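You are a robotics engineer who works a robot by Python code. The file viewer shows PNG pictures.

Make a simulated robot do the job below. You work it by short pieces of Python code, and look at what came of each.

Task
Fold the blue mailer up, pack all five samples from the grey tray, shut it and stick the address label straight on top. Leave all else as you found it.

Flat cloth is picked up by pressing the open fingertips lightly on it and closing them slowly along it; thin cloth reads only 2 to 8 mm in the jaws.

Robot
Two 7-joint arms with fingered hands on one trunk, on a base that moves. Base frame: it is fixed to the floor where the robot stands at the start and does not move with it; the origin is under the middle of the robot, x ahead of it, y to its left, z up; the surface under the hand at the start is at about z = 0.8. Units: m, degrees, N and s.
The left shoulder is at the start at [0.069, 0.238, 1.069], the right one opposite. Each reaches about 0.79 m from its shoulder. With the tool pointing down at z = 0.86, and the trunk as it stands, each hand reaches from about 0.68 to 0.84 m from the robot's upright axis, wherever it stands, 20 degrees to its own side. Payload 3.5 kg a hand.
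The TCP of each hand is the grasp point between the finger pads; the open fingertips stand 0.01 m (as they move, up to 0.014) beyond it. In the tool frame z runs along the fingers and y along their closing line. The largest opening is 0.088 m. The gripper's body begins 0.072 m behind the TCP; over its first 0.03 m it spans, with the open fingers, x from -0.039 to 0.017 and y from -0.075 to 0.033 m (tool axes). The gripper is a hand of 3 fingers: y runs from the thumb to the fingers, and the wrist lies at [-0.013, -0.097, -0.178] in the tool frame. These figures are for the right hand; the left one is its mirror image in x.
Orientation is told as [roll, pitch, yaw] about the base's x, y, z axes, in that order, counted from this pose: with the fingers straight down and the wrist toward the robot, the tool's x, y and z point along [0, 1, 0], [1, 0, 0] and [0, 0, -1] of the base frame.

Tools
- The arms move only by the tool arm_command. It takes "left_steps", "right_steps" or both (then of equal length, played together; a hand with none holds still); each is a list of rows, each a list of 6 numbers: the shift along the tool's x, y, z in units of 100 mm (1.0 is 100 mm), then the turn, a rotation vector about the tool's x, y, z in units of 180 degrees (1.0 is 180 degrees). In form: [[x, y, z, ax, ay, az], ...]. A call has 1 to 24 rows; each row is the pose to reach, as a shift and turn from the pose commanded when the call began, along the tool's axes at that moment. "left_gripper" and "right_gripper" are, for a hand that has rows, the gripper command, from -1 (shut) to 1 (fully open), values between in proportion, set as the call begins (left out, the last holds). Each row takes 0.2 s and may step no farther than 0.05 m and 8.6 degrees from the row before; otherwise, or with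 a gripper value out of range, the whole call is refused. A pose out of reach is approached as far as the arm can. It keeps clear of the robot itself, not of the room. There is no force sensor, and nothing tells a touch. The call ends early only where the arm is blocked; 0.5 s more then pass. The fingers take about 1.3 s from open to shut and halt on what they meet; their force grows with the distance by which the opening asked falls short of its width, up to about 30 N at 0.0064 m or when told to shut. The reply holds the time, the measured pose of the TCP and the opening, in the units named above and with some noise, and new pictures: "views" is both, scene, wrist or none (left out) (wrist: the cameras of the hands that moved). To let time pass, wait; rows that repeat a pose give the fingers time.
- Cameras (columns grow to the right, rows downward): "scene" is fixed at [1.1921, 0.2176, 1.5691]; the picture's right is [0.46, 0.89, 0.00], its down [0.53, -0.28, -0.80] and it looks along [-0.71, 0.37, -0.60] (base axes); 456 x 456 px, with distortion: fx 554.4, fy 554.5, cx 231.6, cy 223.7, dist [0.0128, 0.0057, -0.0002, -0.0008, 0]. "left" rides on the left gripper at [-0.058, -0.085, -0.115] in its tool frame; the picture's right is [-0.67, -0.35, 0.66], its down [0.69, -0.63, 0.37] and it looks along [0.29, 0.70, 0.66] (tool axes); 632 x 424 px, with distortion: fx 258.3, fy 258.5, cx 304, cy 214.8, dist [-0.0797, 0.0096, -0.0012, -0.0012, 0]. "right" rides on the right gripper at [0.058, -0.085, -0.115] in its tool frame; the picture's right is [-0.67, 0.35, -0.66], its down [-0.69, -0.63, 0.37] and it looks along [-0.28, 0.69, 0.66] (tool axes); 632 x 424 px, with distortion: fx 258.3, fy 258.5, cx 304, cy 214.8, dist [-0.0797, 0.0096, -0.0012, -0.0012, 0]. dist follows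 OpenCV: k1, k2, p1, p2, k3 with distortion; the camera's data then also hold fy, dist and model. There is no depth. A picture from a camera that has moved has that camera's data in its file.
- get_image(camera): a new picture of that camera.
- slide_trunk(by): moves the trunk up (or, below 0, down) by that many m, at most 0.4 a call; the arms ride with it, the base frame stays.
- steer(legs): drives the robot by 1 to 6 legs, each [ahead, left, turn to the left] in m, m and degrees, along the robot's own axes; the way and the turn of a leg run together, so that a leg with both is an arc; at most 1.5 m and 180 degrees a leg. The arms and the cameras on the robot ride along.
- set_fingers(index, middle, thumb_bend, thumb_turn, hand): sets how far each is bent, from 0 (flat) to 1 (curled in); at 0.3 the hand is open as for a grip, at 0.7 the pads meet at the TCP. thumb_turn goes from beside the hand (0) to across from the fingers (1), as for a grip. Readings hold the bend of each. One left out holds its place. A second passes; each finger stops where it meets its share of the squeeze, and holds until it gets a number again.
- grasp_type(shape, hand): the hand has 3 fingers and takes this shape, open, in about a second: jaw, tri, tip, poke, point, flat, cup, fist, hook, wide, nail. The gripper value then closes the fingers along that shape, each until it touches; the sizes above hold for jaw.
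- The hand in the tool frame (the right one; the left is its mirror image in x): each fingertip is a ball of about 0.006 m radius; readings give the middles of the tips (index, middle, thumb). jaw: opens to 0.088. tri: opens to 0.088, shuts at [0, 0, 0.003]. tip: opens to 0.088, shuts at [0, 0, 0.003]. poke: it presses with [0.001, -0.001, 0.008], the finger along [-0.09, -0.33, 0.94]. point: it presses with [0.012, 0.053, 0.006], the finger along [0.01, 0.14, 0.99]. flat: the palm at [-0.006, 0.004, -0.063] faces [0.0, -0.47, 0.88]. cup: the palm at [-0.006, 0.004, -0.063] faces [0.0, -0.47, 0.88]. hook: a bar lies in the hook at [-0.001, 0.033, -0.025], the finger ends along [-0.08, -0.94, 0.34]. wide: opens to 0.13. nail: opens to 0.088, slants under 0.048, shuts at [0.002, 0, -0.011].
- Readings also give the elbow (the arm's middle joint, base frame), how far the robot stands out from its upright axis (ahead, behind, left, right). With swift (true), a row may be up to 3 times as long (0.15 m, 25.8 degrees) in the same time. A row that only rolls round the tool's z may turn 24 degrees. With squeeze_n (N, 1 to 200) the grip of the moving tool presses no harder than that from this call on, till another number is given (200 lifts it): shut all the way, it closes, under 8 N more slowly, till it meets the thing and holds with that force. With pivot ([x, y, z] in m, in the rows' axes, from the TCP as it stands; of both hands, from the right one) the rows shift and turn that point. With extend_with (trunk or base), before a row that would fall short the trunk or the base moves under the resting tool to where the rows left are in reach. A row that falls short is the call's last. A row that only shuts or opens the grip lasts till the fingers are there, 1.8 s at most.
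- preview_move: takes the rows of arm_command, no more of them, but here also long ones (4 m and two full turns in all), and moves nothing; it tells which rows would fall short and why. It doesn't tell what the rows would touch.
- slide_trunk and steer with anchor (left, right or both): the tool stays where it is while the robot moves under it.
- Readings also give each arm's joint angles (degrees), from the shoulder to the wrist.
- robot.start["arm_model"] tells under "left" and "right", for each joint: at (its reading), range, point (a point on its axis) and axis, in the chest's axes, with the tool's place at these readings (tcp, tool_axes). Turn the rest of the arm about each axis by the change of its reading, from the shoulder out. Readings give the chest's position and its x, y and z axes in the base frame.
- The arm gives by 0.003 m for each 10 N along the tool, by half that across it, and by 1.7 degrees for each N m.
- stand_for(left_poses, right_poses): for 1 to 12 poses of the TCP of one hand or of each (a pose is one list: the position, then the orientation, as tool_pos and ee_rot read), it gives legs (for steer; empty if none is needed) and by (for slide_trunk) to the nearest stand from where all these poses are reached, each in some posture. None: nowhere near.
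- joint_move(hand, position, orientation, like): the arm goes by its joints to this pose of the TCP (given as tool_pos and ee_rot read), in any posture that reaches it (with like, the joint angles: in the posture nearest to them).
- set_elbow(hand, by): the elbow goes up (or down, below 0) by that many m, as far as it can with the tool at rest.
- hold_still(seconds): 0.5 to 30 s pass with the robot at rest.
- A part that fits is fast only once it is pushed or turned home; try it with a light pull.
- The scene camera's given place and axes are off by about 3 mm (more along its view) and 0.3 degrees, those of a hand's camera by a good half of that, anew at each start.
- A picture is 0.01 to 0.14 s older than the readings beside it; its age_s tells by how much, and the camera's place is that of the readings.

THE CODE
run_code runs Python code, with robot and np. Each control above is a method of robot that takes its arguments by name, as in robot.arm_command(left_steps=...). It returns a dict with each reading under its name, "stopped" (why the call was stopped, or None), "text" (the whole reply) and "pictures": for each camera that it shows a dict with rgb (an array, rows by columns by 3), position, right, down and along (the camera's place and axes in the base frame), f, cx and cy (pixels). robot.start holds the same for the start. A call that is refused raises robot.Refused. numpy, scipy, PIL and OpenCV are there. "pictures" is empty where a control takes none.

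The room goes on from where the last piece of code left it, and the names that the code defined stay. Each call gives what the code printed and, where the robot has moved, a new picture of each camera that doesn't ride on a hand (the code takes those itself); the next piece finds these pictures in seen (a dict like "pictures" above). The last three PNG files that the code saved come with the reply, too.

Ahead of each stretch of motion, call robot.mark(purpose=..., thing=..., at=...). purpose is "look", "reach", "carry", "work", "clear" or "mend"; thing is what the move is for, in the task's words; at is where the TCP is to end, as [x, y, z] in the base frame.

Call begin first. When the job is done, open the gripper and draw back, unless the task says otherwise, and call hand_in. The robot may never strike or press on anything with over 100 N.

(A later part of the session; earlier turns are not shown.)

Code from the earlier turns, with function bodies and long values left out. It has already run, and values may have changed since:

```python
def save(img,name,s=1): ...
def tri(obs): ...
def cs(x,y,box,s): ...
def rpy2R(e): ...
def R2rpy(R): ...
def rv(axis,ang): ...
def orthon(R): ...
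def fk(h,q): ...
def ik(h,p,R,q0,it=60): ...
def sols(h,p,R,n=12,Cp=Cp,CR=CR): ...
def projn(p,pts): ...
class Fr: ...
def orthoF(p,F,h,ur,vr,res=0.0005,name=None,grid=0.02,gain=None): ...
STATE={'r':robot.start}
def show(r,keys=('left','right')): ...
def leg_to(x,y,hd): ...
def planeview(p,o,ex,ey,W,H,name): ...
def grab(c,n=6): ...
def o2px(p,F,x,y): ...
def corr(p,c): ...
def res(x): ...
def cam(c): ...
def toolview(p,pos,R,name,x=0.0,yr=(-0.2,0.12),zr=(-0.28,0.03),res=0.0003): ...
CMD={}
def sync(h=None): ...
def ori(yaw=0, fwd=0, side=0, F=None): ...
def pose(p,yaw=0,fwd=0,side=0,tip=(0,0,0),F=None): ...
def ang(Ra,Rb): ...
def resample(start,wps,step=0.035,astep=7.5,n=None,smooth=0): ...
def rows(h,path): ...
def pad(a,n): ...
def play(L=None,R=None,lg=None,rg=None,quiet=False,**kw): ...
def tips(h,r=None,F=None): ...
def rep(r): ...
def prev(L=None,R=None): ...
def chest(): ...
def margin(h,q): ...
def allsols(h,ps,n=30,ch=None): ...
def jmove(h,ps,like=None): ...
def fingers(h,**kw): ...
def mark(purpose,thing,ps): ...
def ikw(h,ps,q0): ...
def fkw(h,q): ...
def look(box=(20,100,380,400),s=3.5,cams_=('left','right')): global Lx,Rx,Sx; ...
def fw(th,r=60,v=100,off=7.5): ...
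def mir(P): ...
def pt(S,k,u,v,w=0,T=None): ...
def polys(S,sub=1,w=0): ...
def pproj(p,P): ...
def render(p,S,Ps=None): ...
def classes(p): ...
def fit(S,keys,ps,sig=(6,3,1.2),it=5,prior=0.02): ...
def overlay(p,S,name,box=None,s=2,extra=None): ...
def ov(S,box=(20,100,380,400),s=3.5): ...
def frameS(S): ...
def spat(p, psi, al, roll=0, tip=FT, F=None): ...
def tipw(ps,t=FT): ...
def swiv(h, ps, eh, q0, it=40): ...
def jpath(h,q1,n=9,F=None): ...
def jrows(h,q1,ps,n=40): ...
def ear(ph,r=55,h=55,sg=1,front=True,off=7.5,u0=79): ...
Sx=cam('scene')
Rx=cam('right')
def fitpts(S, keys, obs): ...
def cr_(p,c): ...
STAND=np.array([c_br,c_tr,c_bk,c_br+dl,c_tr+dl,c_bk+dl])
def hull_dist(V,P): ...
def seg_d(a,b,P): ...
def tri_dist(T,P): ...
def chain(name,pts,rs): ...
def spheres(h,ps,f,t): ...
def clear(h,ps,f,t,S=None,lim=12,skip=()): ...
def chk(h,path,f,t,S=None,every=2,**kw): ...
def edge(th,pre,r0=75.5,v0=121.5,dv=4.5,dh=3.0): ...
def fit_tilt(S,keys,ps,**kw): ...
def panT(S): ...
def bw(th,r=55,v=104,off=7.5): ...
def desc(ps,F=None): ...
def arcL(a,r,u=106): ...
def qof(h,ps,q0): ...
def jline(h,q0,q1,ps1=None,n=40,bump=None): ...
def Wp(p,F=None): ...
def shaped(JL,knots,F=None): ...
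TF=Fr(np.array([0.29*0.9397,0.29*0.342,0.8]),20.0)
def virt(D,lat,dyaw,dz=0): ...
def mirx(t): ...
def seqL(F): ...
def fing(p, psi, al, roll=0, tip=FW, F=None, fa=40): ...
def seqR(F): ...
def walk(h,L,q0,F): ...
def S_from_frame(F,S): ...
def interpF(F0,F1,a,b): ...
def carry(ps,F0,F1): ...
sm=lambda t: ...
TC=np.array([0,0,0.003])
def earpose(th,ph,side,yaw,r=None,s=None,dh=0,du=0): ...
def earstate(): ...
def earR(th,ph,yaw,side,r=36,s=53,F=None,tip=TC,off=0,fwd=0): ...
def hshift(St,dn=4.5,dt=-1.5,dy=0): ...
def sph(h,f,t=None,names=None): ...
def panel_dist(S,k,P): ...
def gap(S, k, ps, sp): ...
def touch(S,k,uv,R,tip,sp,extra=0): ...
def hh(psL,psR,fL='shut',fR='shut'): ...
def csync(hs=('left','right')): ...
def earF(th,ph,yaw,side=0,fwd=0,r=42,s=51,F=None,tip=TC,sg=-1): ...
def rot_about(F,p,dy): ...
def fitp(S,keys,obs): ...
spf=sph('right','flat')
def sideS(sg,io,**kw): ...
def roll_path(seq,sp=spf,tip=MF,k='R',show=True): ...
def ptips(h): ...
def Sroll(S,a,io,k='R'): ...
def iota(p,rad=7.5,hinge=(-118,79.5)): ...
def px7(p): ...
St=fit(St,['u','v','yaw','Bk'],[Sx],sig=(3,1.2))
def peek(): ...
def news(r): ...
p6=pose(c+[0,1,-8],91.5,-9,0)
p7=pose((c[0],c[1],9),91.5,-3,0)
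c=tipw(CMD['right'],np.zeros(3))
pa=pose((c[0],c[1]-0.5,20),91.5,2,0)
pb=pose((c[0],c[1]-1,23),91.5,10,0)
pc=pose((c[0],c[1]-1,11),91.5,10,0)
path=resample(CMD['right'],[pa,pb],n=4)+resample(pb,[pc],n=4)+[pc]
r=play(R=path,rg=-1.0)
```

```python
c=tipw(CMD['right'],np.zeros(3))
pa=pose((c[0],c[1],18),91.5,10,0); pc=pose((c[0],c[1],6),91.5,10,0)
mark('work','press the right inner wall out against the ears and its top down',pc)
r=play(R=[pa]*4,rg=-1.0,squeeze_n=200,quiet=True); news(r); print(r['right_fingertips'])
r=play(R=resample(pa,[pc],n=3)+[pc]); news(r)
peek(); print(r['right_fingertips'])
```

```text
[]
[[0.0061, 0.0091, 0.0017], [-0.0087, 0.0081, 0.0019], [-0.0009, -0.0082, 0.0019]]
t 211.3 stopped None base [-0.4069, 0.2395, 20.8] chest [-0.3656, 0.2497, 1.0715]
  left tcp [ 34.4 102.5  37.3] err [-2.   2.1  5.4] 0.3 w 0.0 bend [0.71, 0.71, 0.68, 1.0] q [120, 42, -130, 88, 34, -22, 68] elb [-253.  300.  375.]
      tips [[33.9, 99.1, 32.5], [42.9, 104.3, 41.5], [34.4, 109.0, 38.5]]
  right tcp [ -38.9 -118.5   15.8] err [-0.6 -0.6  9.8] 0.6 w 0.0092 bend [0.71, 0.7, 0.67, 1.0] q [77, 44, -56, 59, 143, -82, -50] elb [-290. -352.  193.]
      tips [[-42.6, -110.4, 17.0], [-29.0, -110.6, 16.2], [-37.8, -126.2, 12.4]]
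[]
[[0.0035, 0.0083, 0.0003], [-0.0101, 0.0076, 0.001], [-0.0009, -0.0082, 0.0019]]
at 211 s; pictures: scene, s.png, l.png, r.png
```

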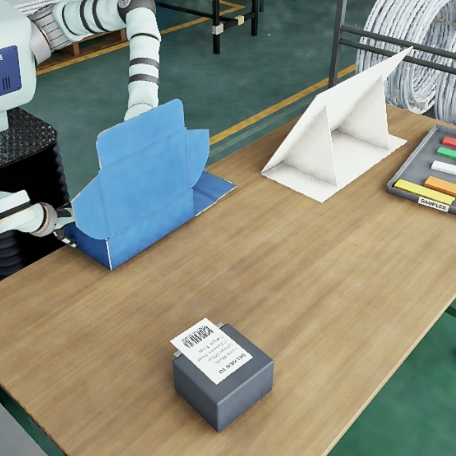

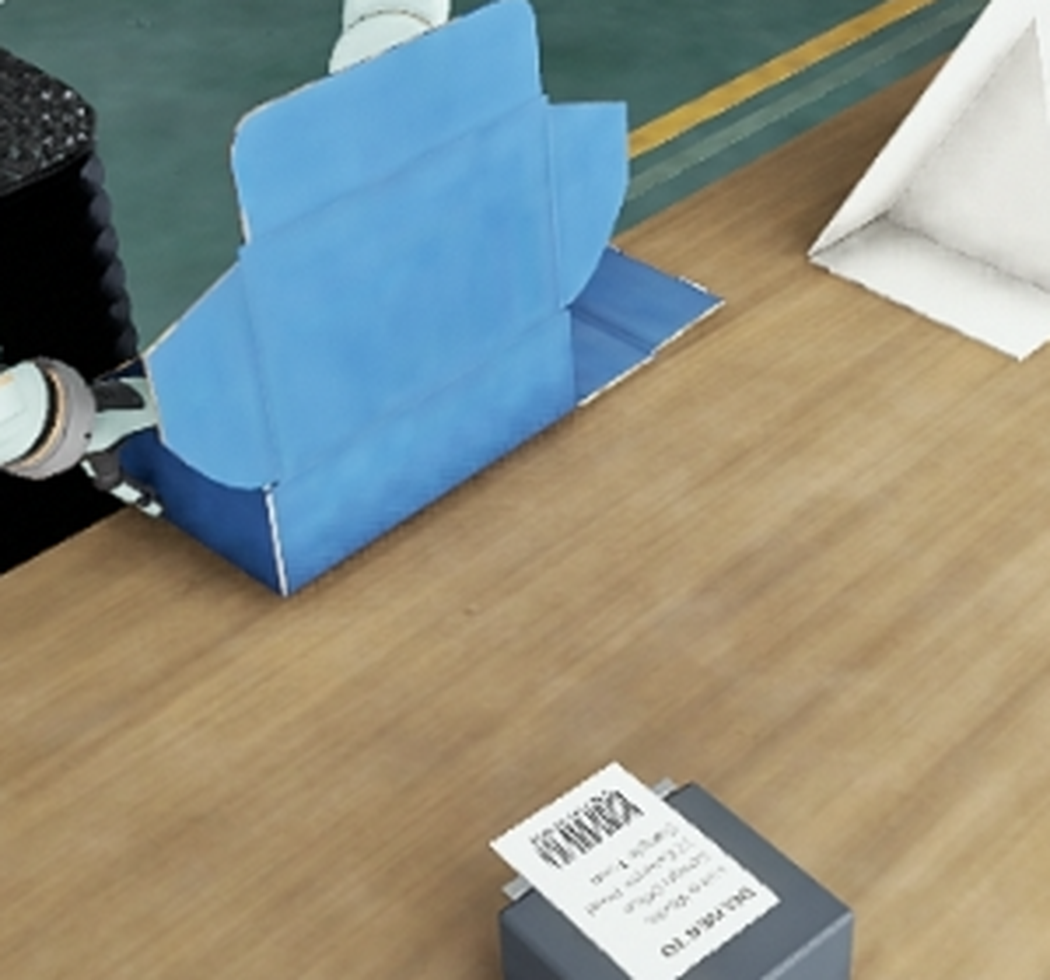

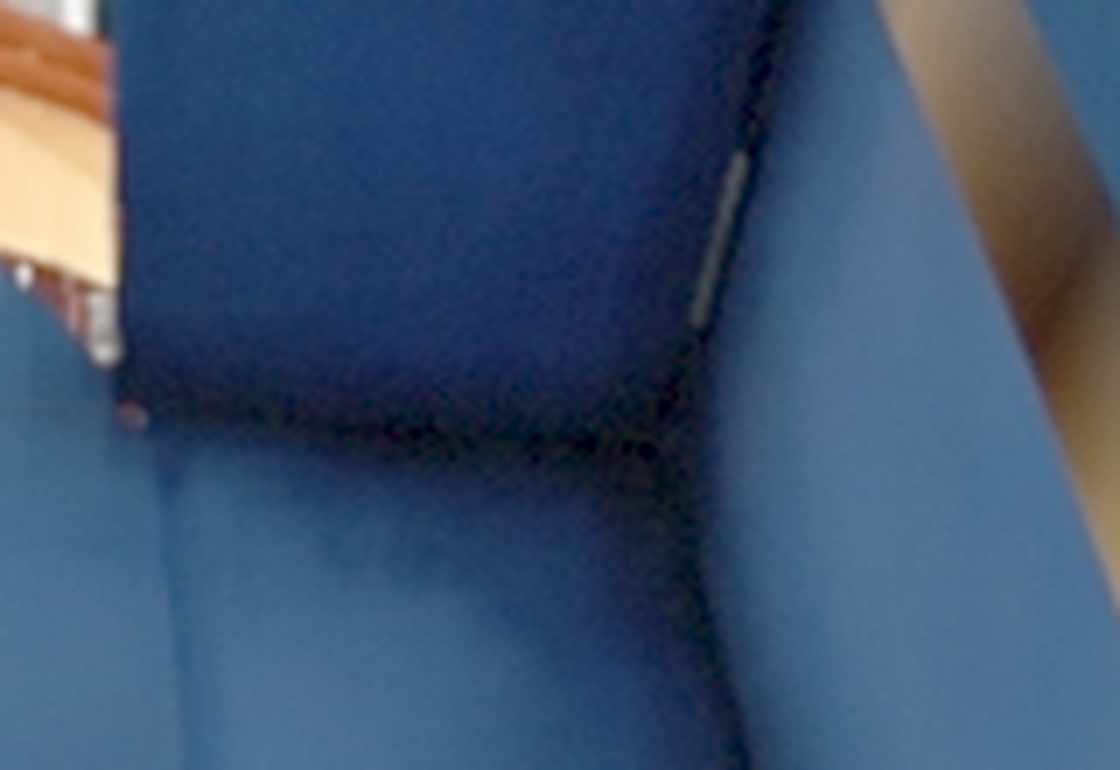

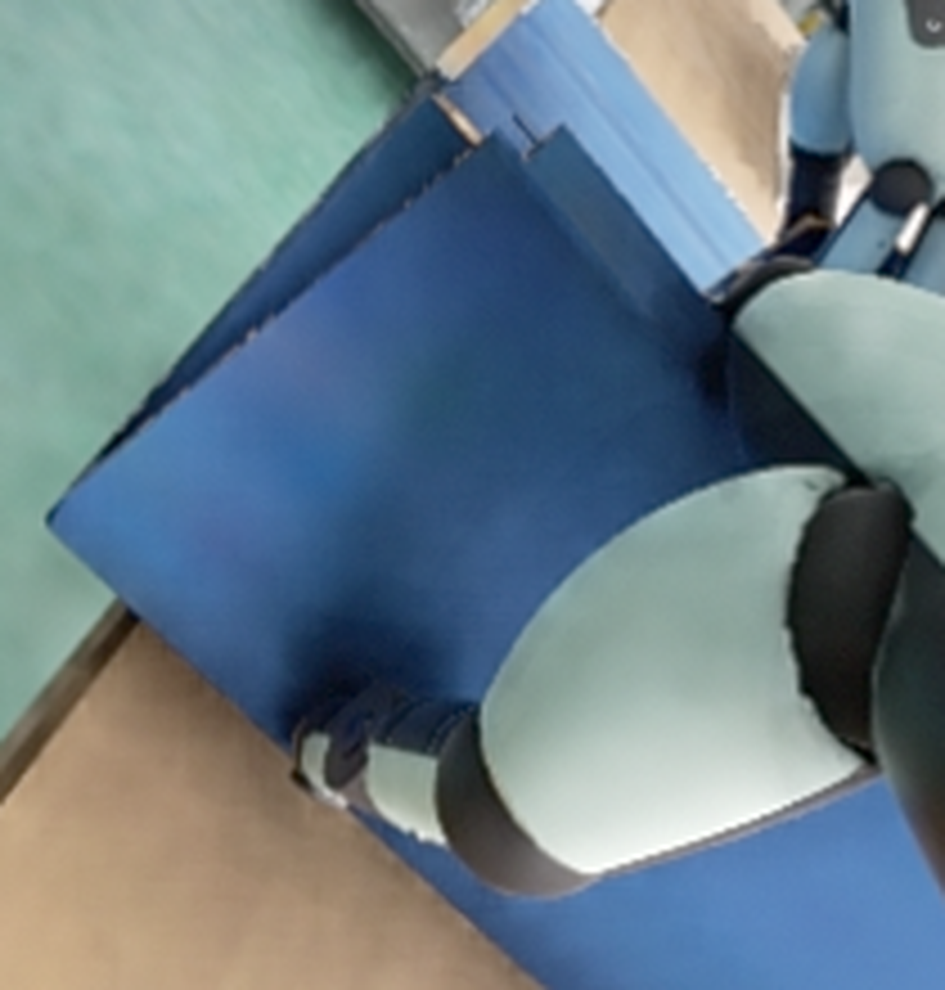

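```python
St=fit(dict(St,F=85,rollR=180),['u','v','yaw','Bk'],[Sx],sig=(3,1.2))
S=hshift(St); B=frameS(S)
print(tips('left').round(1),desc(CMD['left']))
print('table edge u at v', [(v,round(float(np.interp(0,[TF.l(B.w(np.array([u,v,0])/1000))[0] for u in (-200,200)],[-200,200])))) for v in (-125,0,125,210,284)])
w=41
TL=np.array([0,-w/1000,0.002])
def thp(ph,yaw,side,s=50,h=40,fwd=0,off=7.5,tip=None):
    p=np.radians(ph)
    return pose((79-s*np.sin(p)+off*np.cos(p),121.5+s*np.cos(p)+off*np.sin(p),h),yaw,fwd,side,tip=TL if tip is None else tip)
wpL=[thp(118,-85,36),thp(135,-97,36),thp(155,-100,38),thp(173,-100,40)]
q=np.array(STATE['r']['left_joint angles'])
for ps,ph in zip(wpL,(118,135,155,173)):
    q,ok=ikw('left',ps,q); print(q.round(),ok,desc(ps)[0],clear('left',ps,'open','open',dict(S,eBL=ph),lim=10),hh(ps,CMD['right'],'open','shut'))
```

```text
{'u': -101.8, 'v': 9.9, 'yaw': -20.2, 'F': 85.0, 'h': 0.0, 'rx': 0.0, 'ry': 0.0, 'Bk': 90.2, 'eFL': 0.0, 'eFR': 90.0, 'eBL': 114.0, 'lid': 0.0, 'eBR': 90.9, 'sR': 90.0, 'rollR': 180.0} 11
[[ 33.9  97.5  32.5]
 [ 42.9 102.7  41.5]
 [ 34.4 107.4  38.5]] ([36.0, 99.0, 32.0], [[0.71, 0.38, 0.59], [0.46, -0.89, 0.02], [0.53, 0.26, -0.81]])
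table edge u at v [(-125, -65), (0, -59), (125, -52), (210, -48), (284, -45)]
[ 117.   41. -128.   79.   17.    3.   54.] True [34.0, 64.0, 42.0] eBL:th 2 (102, 'idx', 'mid')
[ 115.   41. -125.   73.    9.   18.   45.] True [32.0, 51.0, 42.0] eBL:th 9,thtip 8 (89, 'idx', 'mid')
[ 112.   39. -122.   68.    7.   21.   42.] True [43.0, 39.0, 42.0] eBL:th 7,thtip 4 (83, 'idx', 'mid')
[ 111.   37. -121.   64.    7.   22.   40.] True [57.0, 33.0, 42.0] Bk:thtip 5 | eBL:th 5,thtip 1 (84, 'idx', 'mid')
at 211 s; pictures: none, as the robot has not moved
```

```python
p0=(CMD['left'][0]+np.array([0,0,0.006]),CMD['left'][1])
path=[p0,p0]+resample(p0,wpL,step=0.014,astep=7.5)
print(len(path))
mark('work','crease the back-left ear of the blue mailer',path[-1])
r=play(L=path,lg=0.6); news(r)
look(box=(30,100,330,380),s=3.5); print(r['left_fingertips'])
```

```text
9
t 214.3 stopped None base [-0.407, 0.2395, 20.8] chest [-0.365, 0.2515, 1.0711]
  left tcp [56.2 34.  42.8] err [-0.9  1.4  1.3] 0.5 w 0.0666 bend [0.39, 0.38, 0.41, 0.99] q [112, 37, -122, 66, 9, 21, 39] elb [-242.  281.  332.]
      tips [[47.4, -4.7, 37.7], [59.3, -8.7, 47.2], [64.7, 71.4, 39.6]]
  right tcp [ -36.5 -118.7   16.3] err [ 1.5  0.9 10.3] 0.6 w 0.0092 bend [0.7, 0.7, 0.68, 1.0] q [78, 44, -56, 59, 142, -82, -50] elb [-291. -351.  198.]
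      tips [[-39.2, -109.8, 16.9], [-26.5, -110.0, 15.8], [-35.0, -125.6, 13.0]]
[]
[[-0.0049, 0.0396, 0.0028], [0.0106, 0.0416, 0.0034], [-0.0004, -0.0383, 0.0036]]
at 214 s; pictures: scene, l.png, r.png, s.png
```

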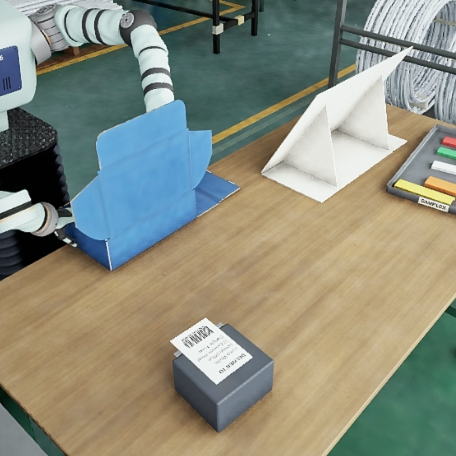

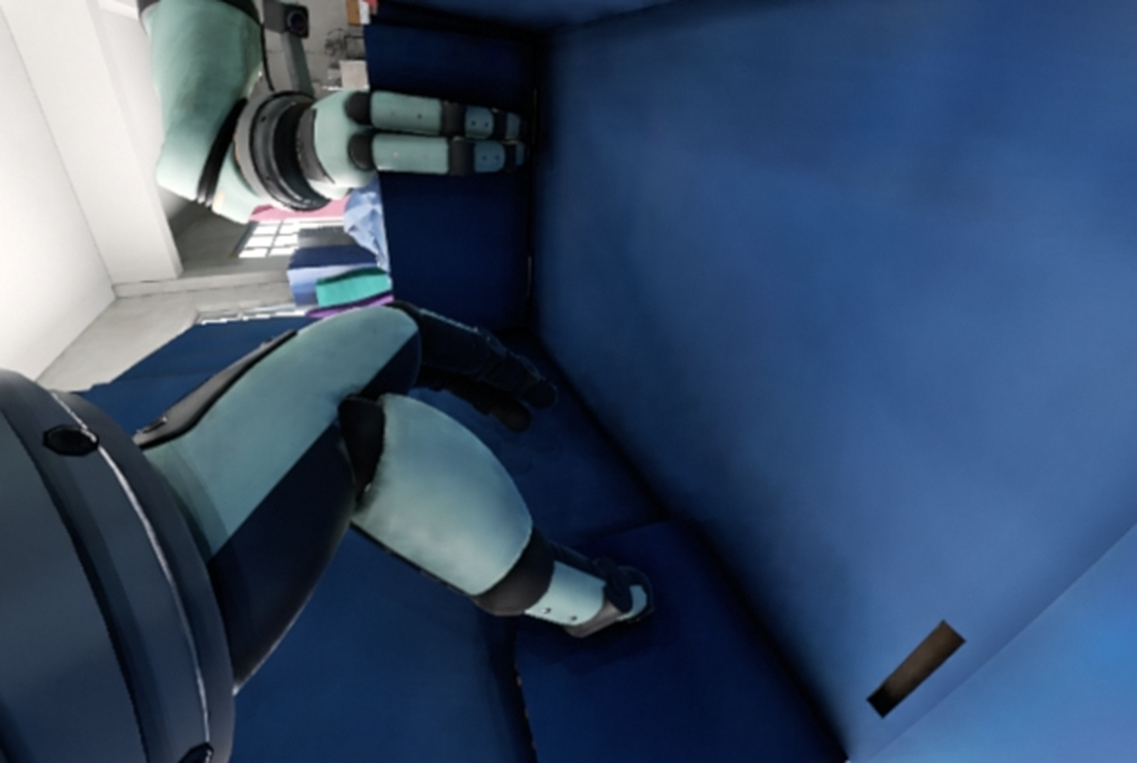

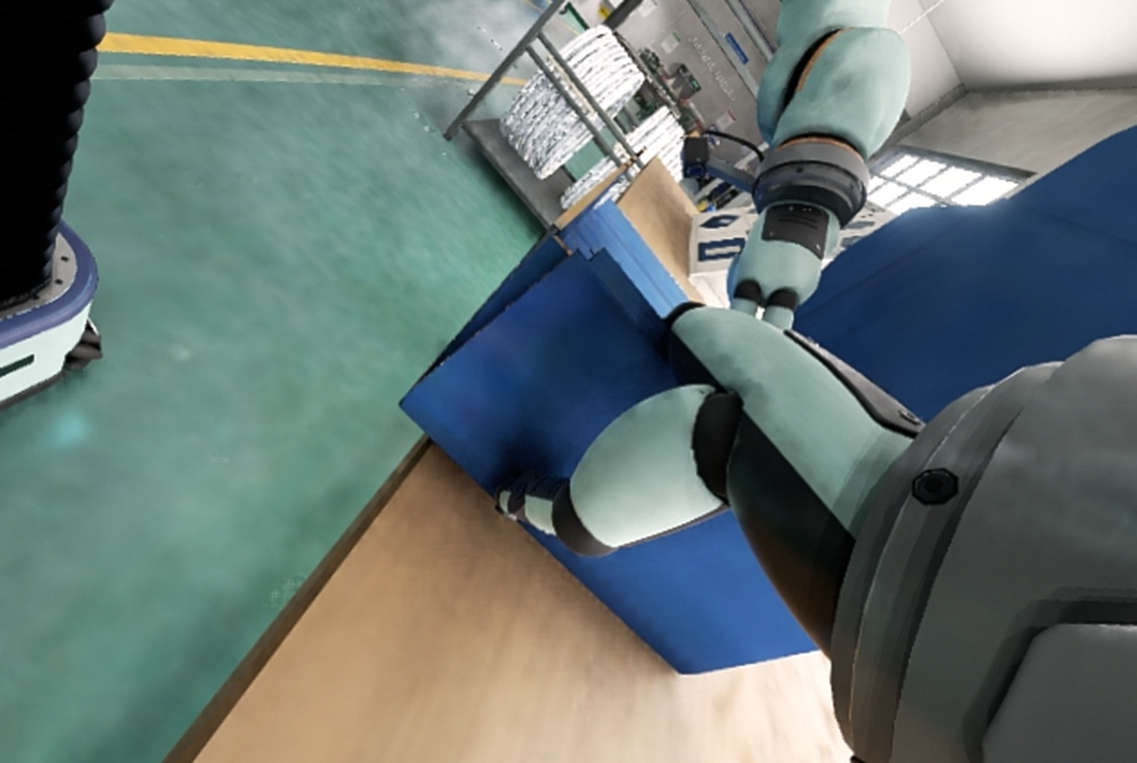

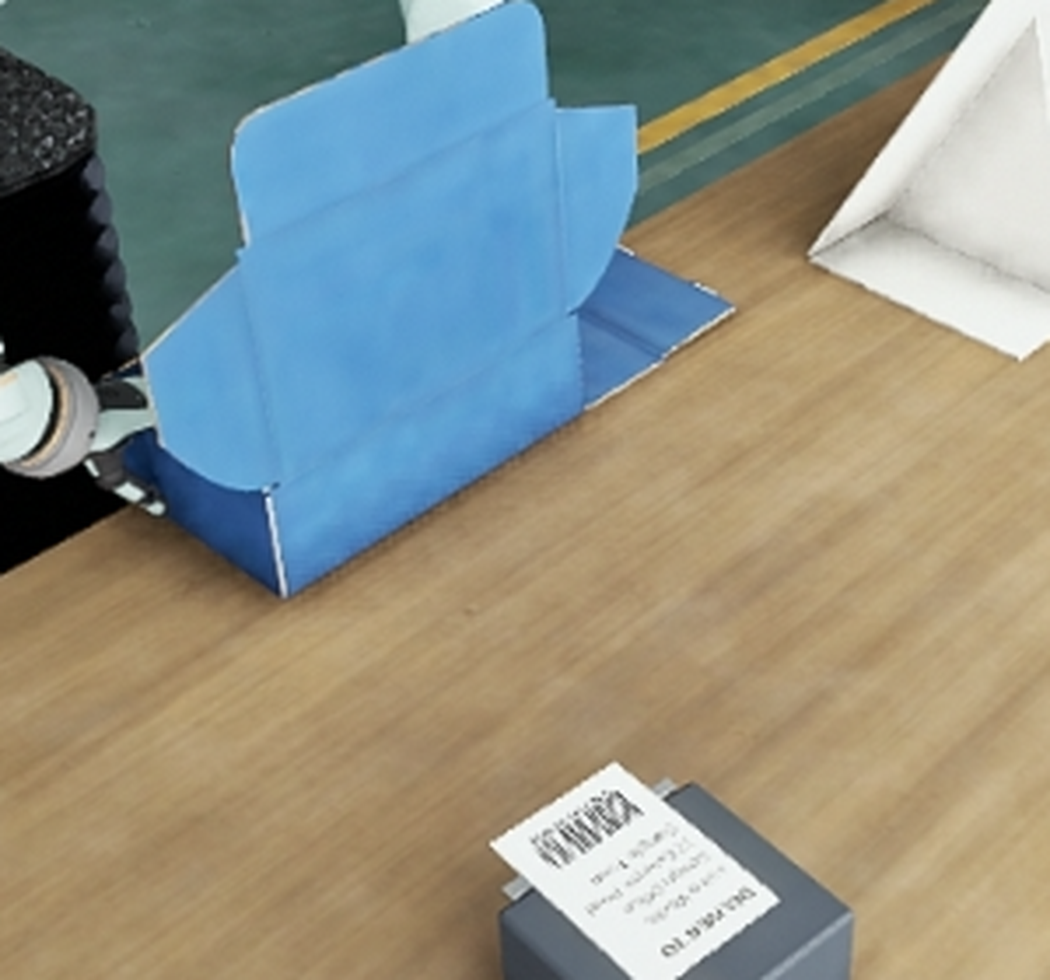

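```python
St=fit(St,['u','v','yaw','Bk'],[Sx],sig=(3,1.2))
S=hshift(St); B=frameS(S)
S=fitp(dict(S,eBL=163),['eBL'],[(Lx,'eBL',(83,197),np.array([686,519])/1.8)])
overlay(Lx,S,'r.png',s=1.8)
im=Lx['rgb'][0:210,190:340].astype(float); im=(255*np.clip(im/150,0,1)**0.5).astype(np.uint8); save(im,'l.png',5.5)
print(tips('left').round(1))
```

```text
{'u': -98.4, 'v': 10.3, 'yaw': -21.8, 'F': 85.0, 'h': 0.0, 'rx': 0.0, 'ry': 0.0, 'Bk': 89.9, 'eFL': 0.0, 'eFR': 90.0, 'eBL': 114.0, 'lid': 0.0, 'eBR': 90.9, 'sR': 90.0, 'rollR': 180.0} 13
{'eBL': np.float64(172.0)} [-5.6 -2.7]
[[44.6 -5.  37.7]
 [56.5 -8.6 47.2]
 [59.6 71.6 39.6]]
at 214 s; pictures: r.png, l.png
```

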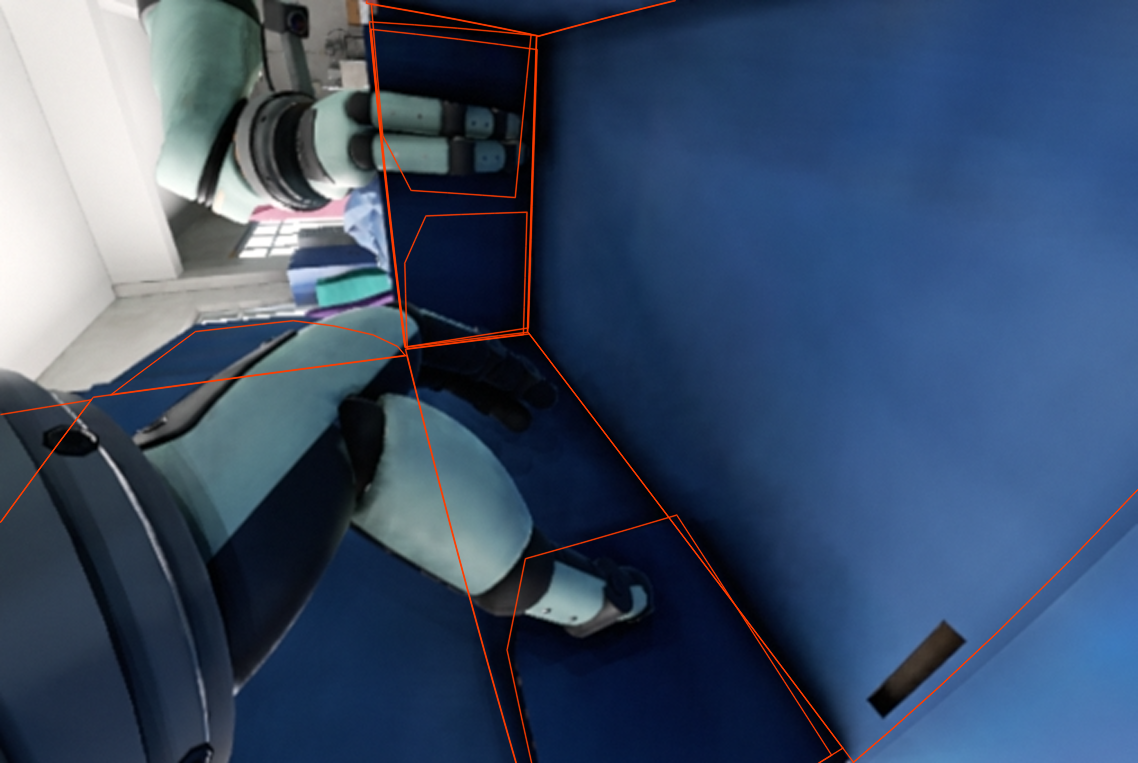

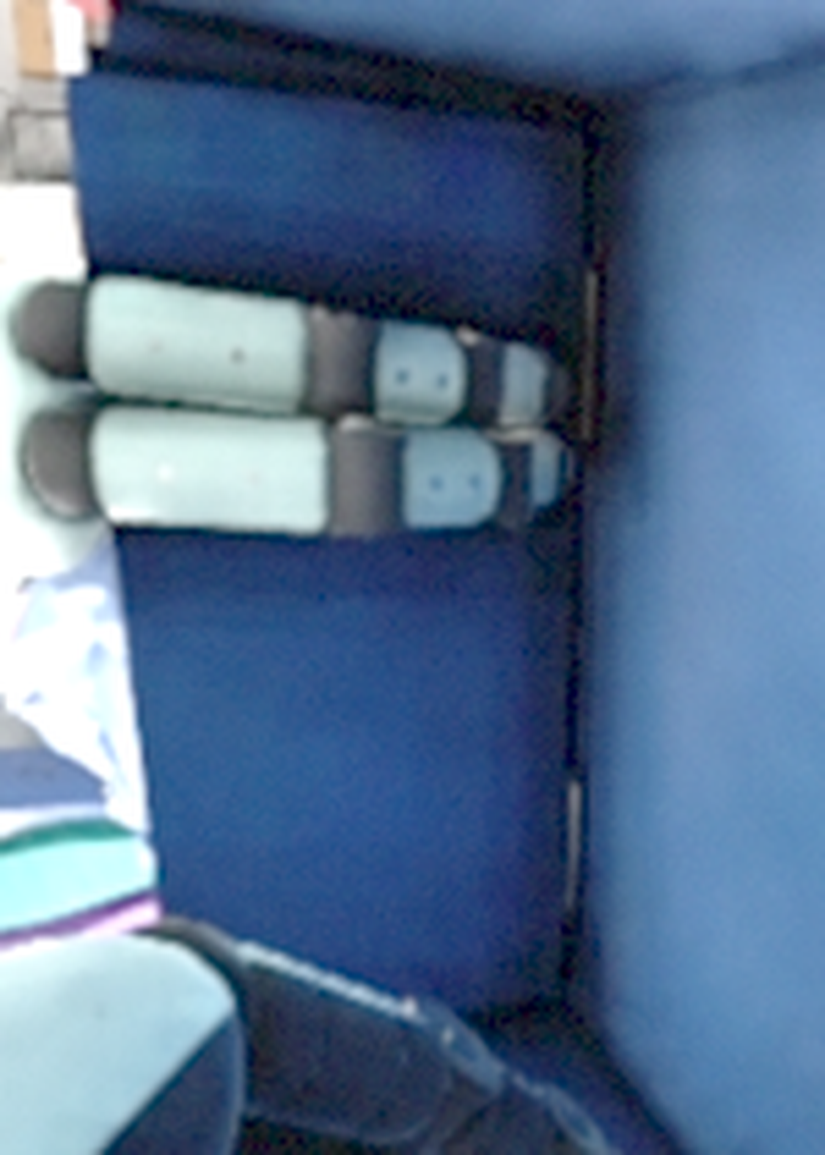

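```python
ML=np.array([0.009,0.006,0.003])
wpl=[pose((22,25,85),-98,0,42),pose((-40,-15,118),-94,0,45),pose((-100,-65,112),-90,0,45,tip=ML),pose((-112,-95,72),-90,0,45,tip=ML),pose((-97,-100,62),-90,0,45,tip=ML)]
pend=pose((-77,-100,62),-90,0,45,tip=ML)
p1=resample(CMD['left'],wpl,step=0.032,smooth=1); p2=resample(wpl[-1],[pend],n=4)
chk('left',p1+p2,'shut','shut',dict(S,eBL=90),every=1,lim=10)
print([hh(p_,CMD['right']) for p_ in (p1+p2)[::2]])
```

```text
0 [116, 40, -122, 74, 11, 15, 41]  
1 [120, 43, -122, 83, 13, 8, 43]  
2 [123, 44, -122, 91, 16, -1, 46]  
3 [126, 45, -121, 98, 19, -10, 50]  
4 [127, 44, -120, 104, 23, -18, 53]  
5 [128, 42, -118, 108, 26, -27, 57]  
6 [127, 38, -116, 111, 29, -35, 61]  
7 [124, 35, -115, 109, 28, -38, 63]  
8 [121, 31, -114, 104, 27, -38, 63]  F:mid 8,midtip 5
9 [121, 31, -115, 103, 27, -37, 62]  F:mid 3,midtip 0,thtip 7 | eFR:mid 10
10 [121, 31, -115, 102, 27, -36, 62]  F:mid -2,midtip -5,idxtip 6,th 7,thtip 2 | eFR:mid 6
11 [121, 31, -115, 101, 26, -35, 61]  F:mid -7,midtip -5,idx 8,idxtip 1,th 2,thtip -3 | eFR:mid 2 | sR:mid 9 | rR:mid 9 | iR:mid 7
12 [121, 30, -115, 100, 26, -34, 61]  F:mid -8,midtip 0,idx 3,idxtip -4,th -3,thtip -7 | eFR:mid -2,idx 8 | sR:mid 5 | rR:mid 5 | iR:mid 3
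[(97, 'idx', 'mid'), (80, 'idx', 'mid'), (64, 'idx', 'idx'), (54, 'midtip', 'idx'), (35, 'midtip', 'idx'), (26, 'midtip', 'idx'), (16, 'midtip', 'idx')]
at 214 s; pictures: none, as the robot has not moved
```

```python
mark('work','push the front wall of the blue mailer upright',pend)
r=play(L=p1+p2+[pend],lg=-1.0); news(r)
look(box=(30,100,330,380),s=3.5,cams_=('left',))
im=Rx['rgb'][110:330,210:420].astype(float); im=(255*(im/255)**0.7).astype(np.uint8); save(im,'r.png',4.5)
St=fit(St,['u','v','yaw','Bk'],[Sx],sig=(3,1.2))
```

```text
t 217.5 stopped None base [-0.4069, 0.2395, 20.8] chest [-0.3638, 0.2502, 1.0688]
  left tcp [-90.9 -94.6  57.6] err [-5.5 -0.6 -0.2] 0.5 w 0.0001 bend [0.72, 0.72, 0.71, 1.0] q [122, 31, -115, 102, 27, -34, 62] elb [-256.  224.  371.]
      tips [[-94.0, -91.1, 53.1], [-83.9, -95.9, 62.5], [-88.7, -94.9, 58.7]]
  right tcp [ -35.  -119.3   16. ] err [ 2.5  3.  10. ] 0.6 w 0.0091 bend [0.69, 0.69, 0.68, 1.0] q [78, 43, -56, 59, 143, -82, -50] elb [-280. -361.  195.]
      tips [[-37.2, -109.4, 16.8], [-25.6, -109.3, 15.4], [-33.6, -124.7, 14.1]]
[]
{'u': -87.1, 'v': 5.8, 'yaw': -26.4, 'F': 85.0, 'h': 0.0, 'rx': 0.0, 'ry': 0.0, 'Bk': 90.5, 'eFL': 0.0, 'eFR': 90.0, 'eBL': 114.0, 'lid': 0.0, 'eBR': 90.9, 'sR': 90.0, 'rollR': 180.0} 44
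at 218 s; pictures: scene, l.png, s.png, r.png
```

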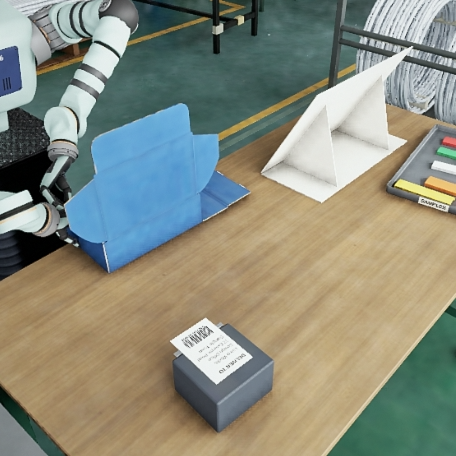

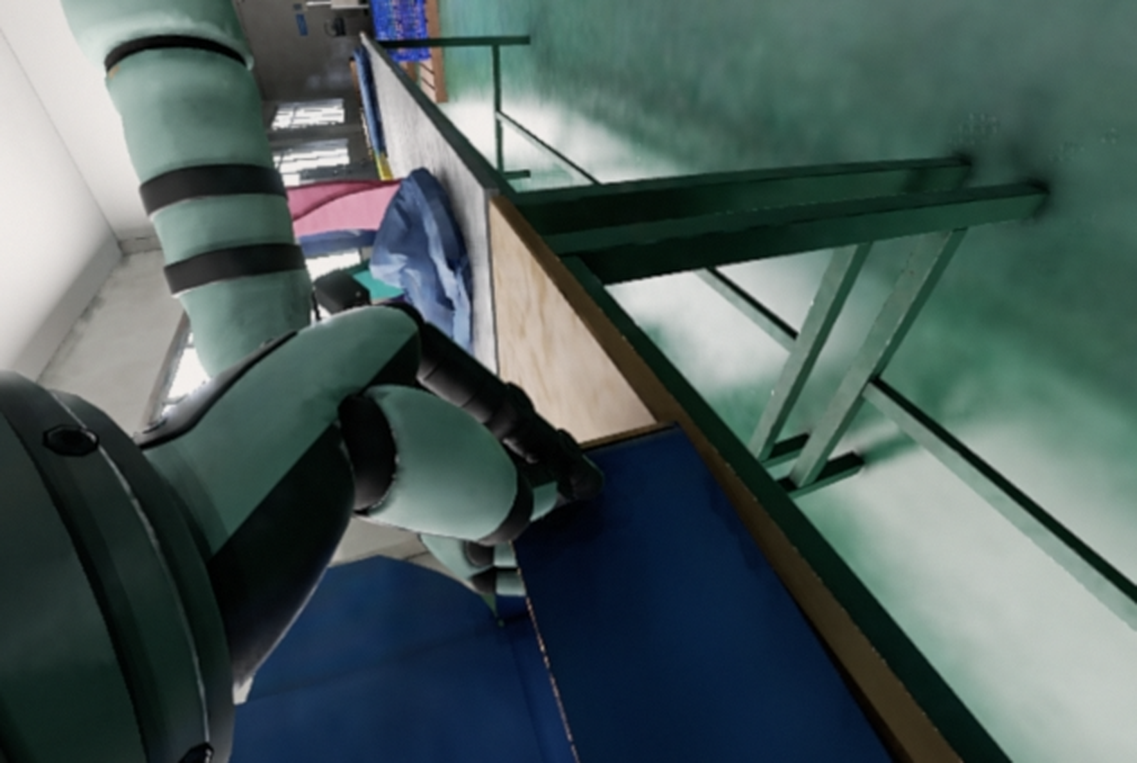

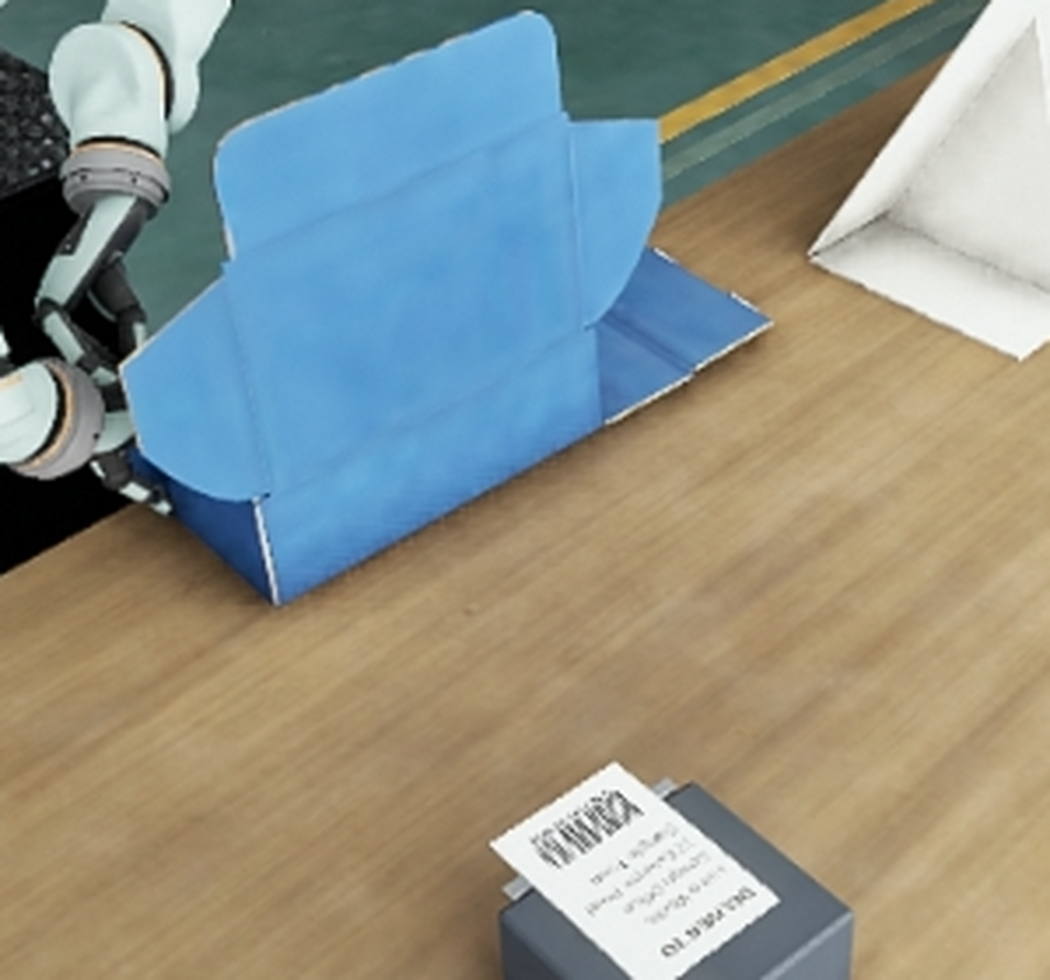

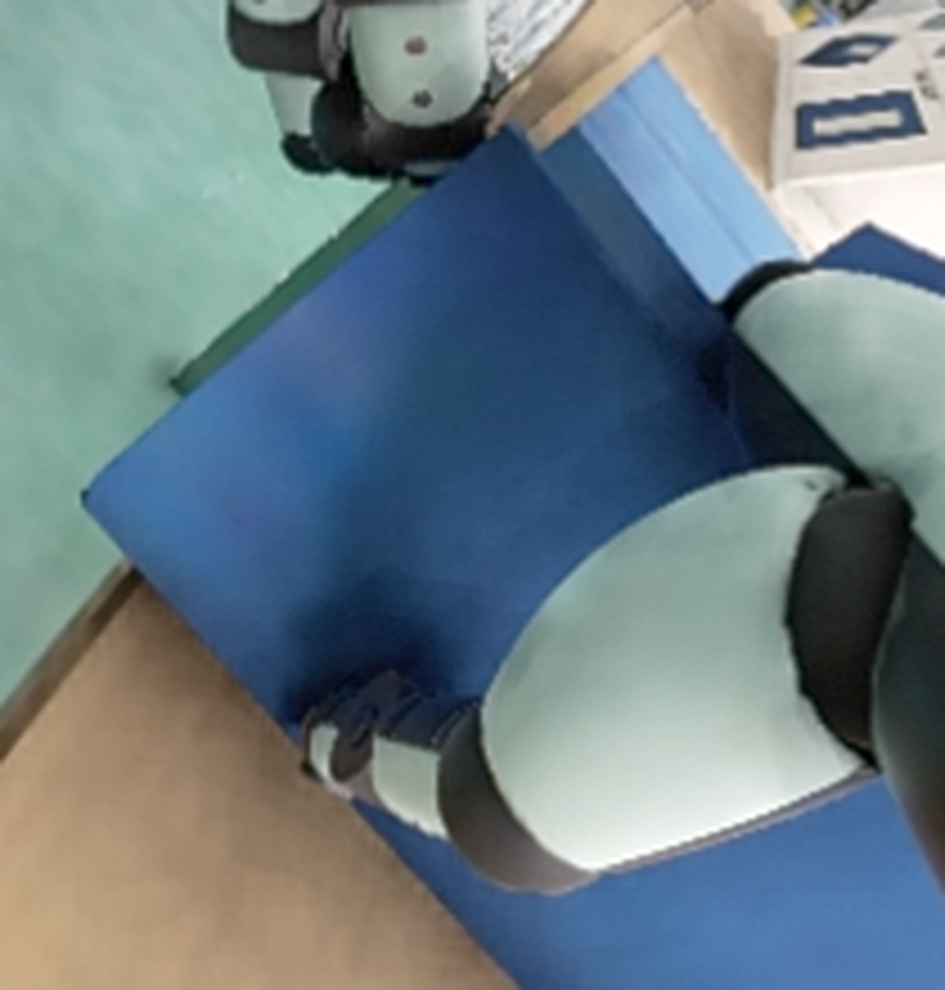

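```python
cR=tipw(CMD['right'],np.zeros(3)); print(desc(CMD['right']))
yR=np.degrees(np.arctan2((B.R.T@CMD['right'][1])[1,1],(B.R.T@CMD['right'][1])[0,1]))
pr=pose((cR[0]-1,cR[1]+1,14),yR+2.5,8,0)
wl=[pose((-112,-92,66),-90,0,45,tip=ML),pose((-122,-50,100),-90,0,40),pose((-105,10,125),-90,0,30)]
pL=resample(CMD['left'],wl,step=0.03,smooth=1)
pR=[CMD['right']]+resample(CMD['right'],[pr],n=len(pL)-1)
mark('clear','let go of the front wall of the blue mailer',pL[-1])
r=play(L=pL,R=pR); news(r)
look(box=(30,100,330,380),s=3.5)
St=fit(dict(St,F=88,eBL=88,yaw=-21,u=-100,v=9),['u','v','yaw','Bk'],[Sx],sig=(6,3,1.2))
```

```text
([-38.0, -122.0, 6.0], [[-1.0, -0.06, 0.0], [-0.06, 0.98, 0.17], [-0.01, 0.17, -0.98]])
t 219.6 stopped None base [-0.407, 0.2395, 20.8] chest [-0.3609, 0.2527, 1.0684]
  left tcp [-104.5   10.9  124.6] err [ 0.5  0.9 -0.4] 0.4 w 0.0001 bend [0.72, 0.72, 0.73, 1.0] q [143, 46, -134, 110, 35, -2, 52] elb [-317.  283.  472.]
      tips [[-108.0, 13.2, 121.4], [-95.5, 10.9, 129.0], [-102.2, 7.8, 125.5]]
  right tcp [ -37.5 -120.    17. ] err [1.  1.2 3. ] 1.0 w 0.009 bend [0.69, 0.68, 0.68, 1.0] q [79, 43, -57, 59, 143, -84, -50] elb [-282. -360.  196.]
      tips [[-40.6, -109.1, 17.8], [-28.7, -109.6, 16.2], [-37.4, -126.2, 14.1]]
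[]
{'u': -91.3, 'v': 8.7, 'yaw': -25.0, 'F': 88.0, 'h': 0.0, 'rx': 0.0, 'ry': 0.0, 'Bk': 83.2, 'eFL': 0.0, 'eFR': 90.0, 'eBL': 88.0, 'lid': 0.0, 'eBR': 90.9, 'sR': 90.0, 'rollR': 180.0} 23
at 221 s; pictures: scene, l.png, r.png, s.png
```

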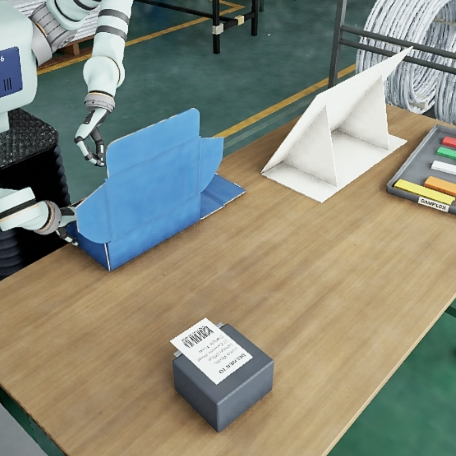

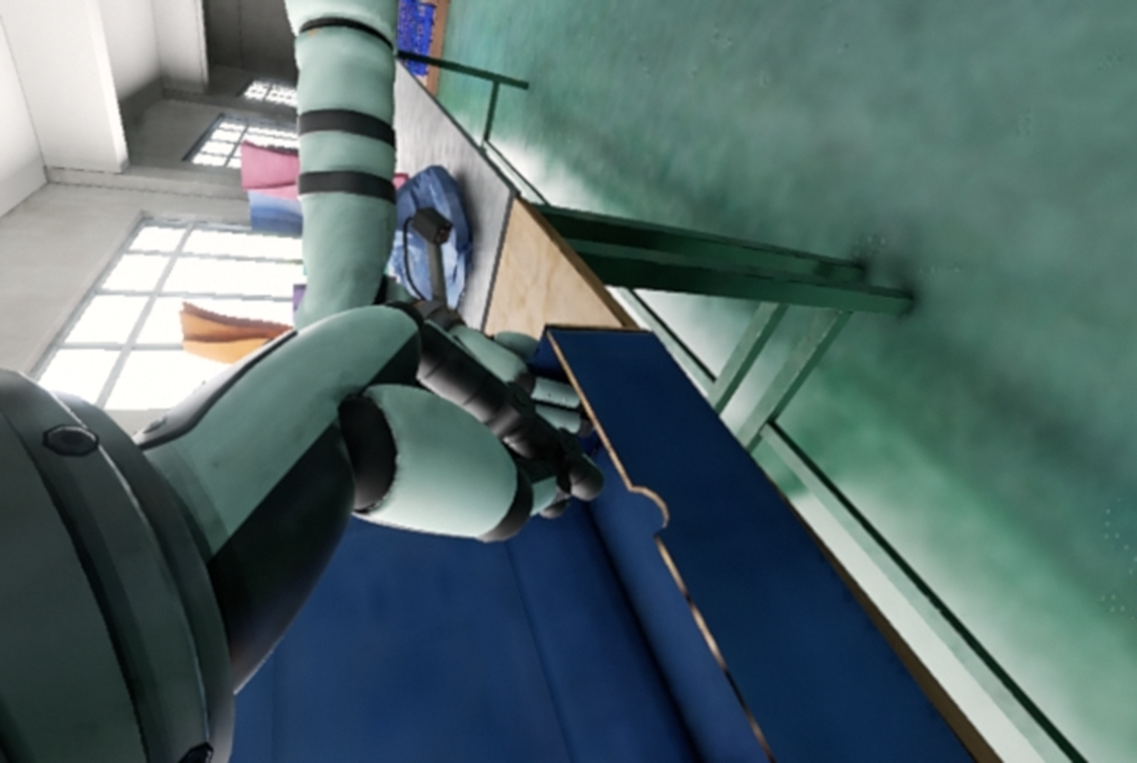

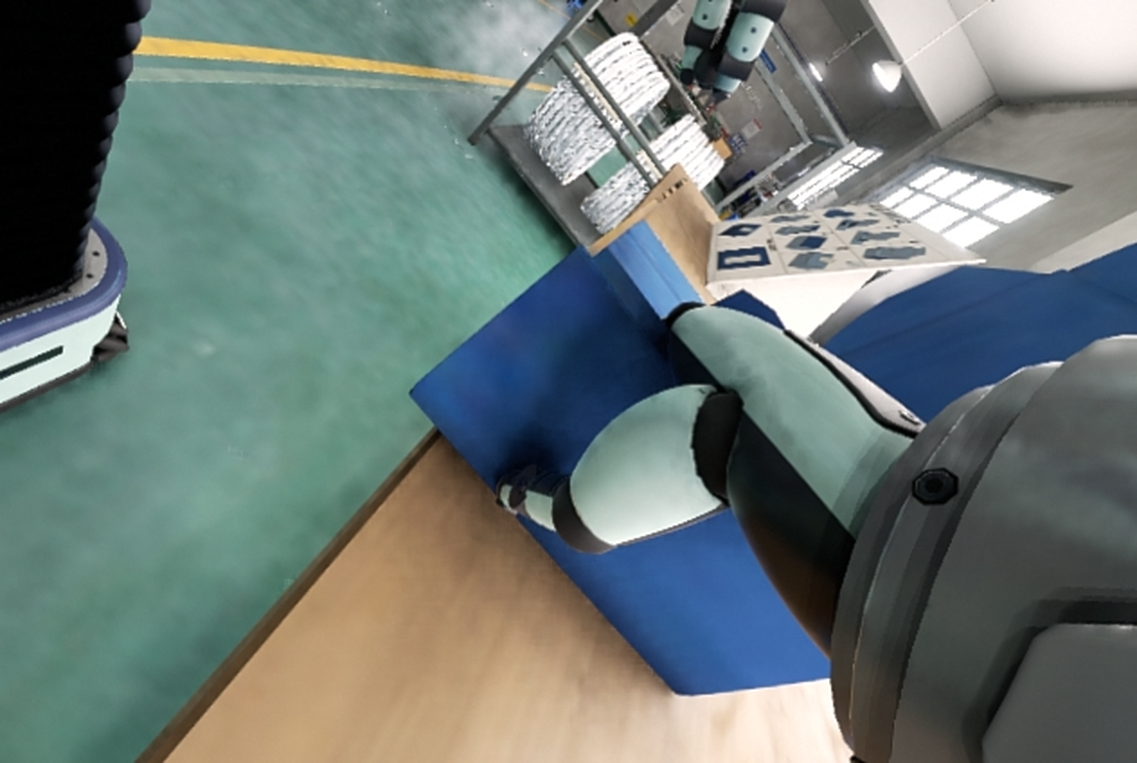

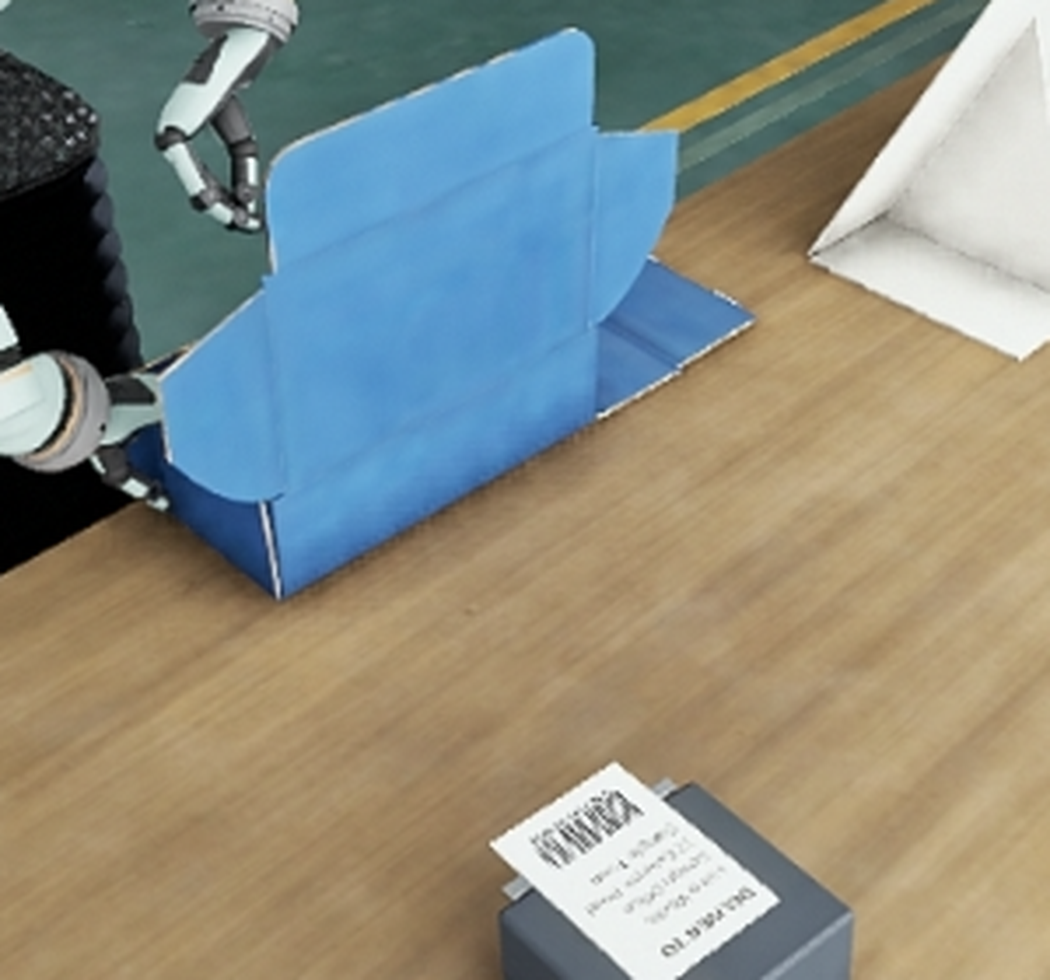

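```python
St=fit(St,['u','v','yaw','Bk','rx'],[Sx],sig=(3,1.2))
St['rx']=0
S=hshift(St); B=frameS(S)
S=fitp(dict(S,F=89),['F'],[(Lx,'F',(-157,-121.5),np.array([550,331])/1.8),(Lx,'F',(-157,-10),np.array([632,489])/1.8),(Lx,'F',(-157,10),np.array([658,538])/1.8)])
overlay(Lx,S,'l.png',s=1.8); overlay(Sx,St,'s.png',box=(50,90,260,290),s=5)
def edge_u(F): return [(v,round(float(np.interp(0,[TF.l(F.w(np.array([u,v,0])/1000))[0] for u in (-200,200)],[-200,200])))) for v in (-125,0,125,210,284)]
print(edge_u(B)); pv=tipw(CMD['right'],TC); print(pv)
for dy in (6,7,8): 
    F1=rot_about(B,pv,dy); print(dy,edge_u(F1),F1.yaw,(F1.l(STAND)*1000).round().tolist()[:8])
print(B.l(np.array(STATE['r']['chest position']))*1000)
for k in ('seq','seq1','seq2','spf','MT','IT','mirx'):
    if k in globals(): print(k,globals()[k] if k!='spf' else len(spf))
```

```text
{'u': -90.9, 'v': 9.7, 'yaw': -25.1, 'F': 88.0, 'h': 0.0, 'rx': 0.6, 'ry': 0.0, 'Bk': 83.1, 'eFL': 0.0, 'eFR': 90.0, 'eBL': 88.0, 'lid': 0.0, 'eBR': 90.9, 'sR': 90.0, 'rollR': 180.0} 18
{'F': np.float64(89.2)} [-3.8 -0.3 -1.8 -0.4 -3.9 -4.9]
[(-125, -64), (0, -69), (125, -73), (210, -77), (284, -79)]
[ -38.60696512 -125.46685899   11.02919579]
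6 [(-125, -64), (0, -56), (125, -47), (210, -41), (284, -36)] 23.866987876593335 [[93.0, 360.0, 5.0], [241.0, 349.0, 264.0], [285.0, 348.0, 1.0], [125.0, 781.0, 5.0], [273.0, 771.0, 264.0], [317.0, 770.0, 1.0]]
7 [(-125, -64), (0, -53), (125, -43), (210, -36), (284, -29)] 24.866987876593335 [[101.0, 357.0, 5.0], [249.0, 344.0, 264.0], [293.0, 342.0, 1.0], [141.0, 778.0, 5.0], [289.0, 766.0, 264.0], [333.0, 763.0, 1.0]]
8 [(-125, -64), (0, -51), (125, -38), (210, -30), (284, -22)] 25.866987876593335 [[110.0, 355.0, 5.0], [258.0, 339.0, 264.0], [301.0, 336.0, 1.0], [157.0, 775.0, 5.0], [304.0, 760.0, 264.0], [348.0, 757.0, 1.0]]
[-610.2483368   -43.16789088  268.4       ]
seq [(-13.2, -81.3, 27.2, 32, 38, 8), (-15, -90, 28, 32, 41, 7), (-20, -91, 29, 40, 44, 6), (-26, -91, 29, 50, 46, 4), (-30, -91, 29, 62, 48, 2), (-31, -91, 29, 75, 50, 0), (-31, -91, 29, 88, 50, 0)]
spf 21
MT [ 0.0104  0.0888 -0.0159]
IT [-0.0099  0.0797 -0.0209]
mirx <function mirx at 0x7fe5a6824d60>
at 221 s; pictures: l.png, s.png
```

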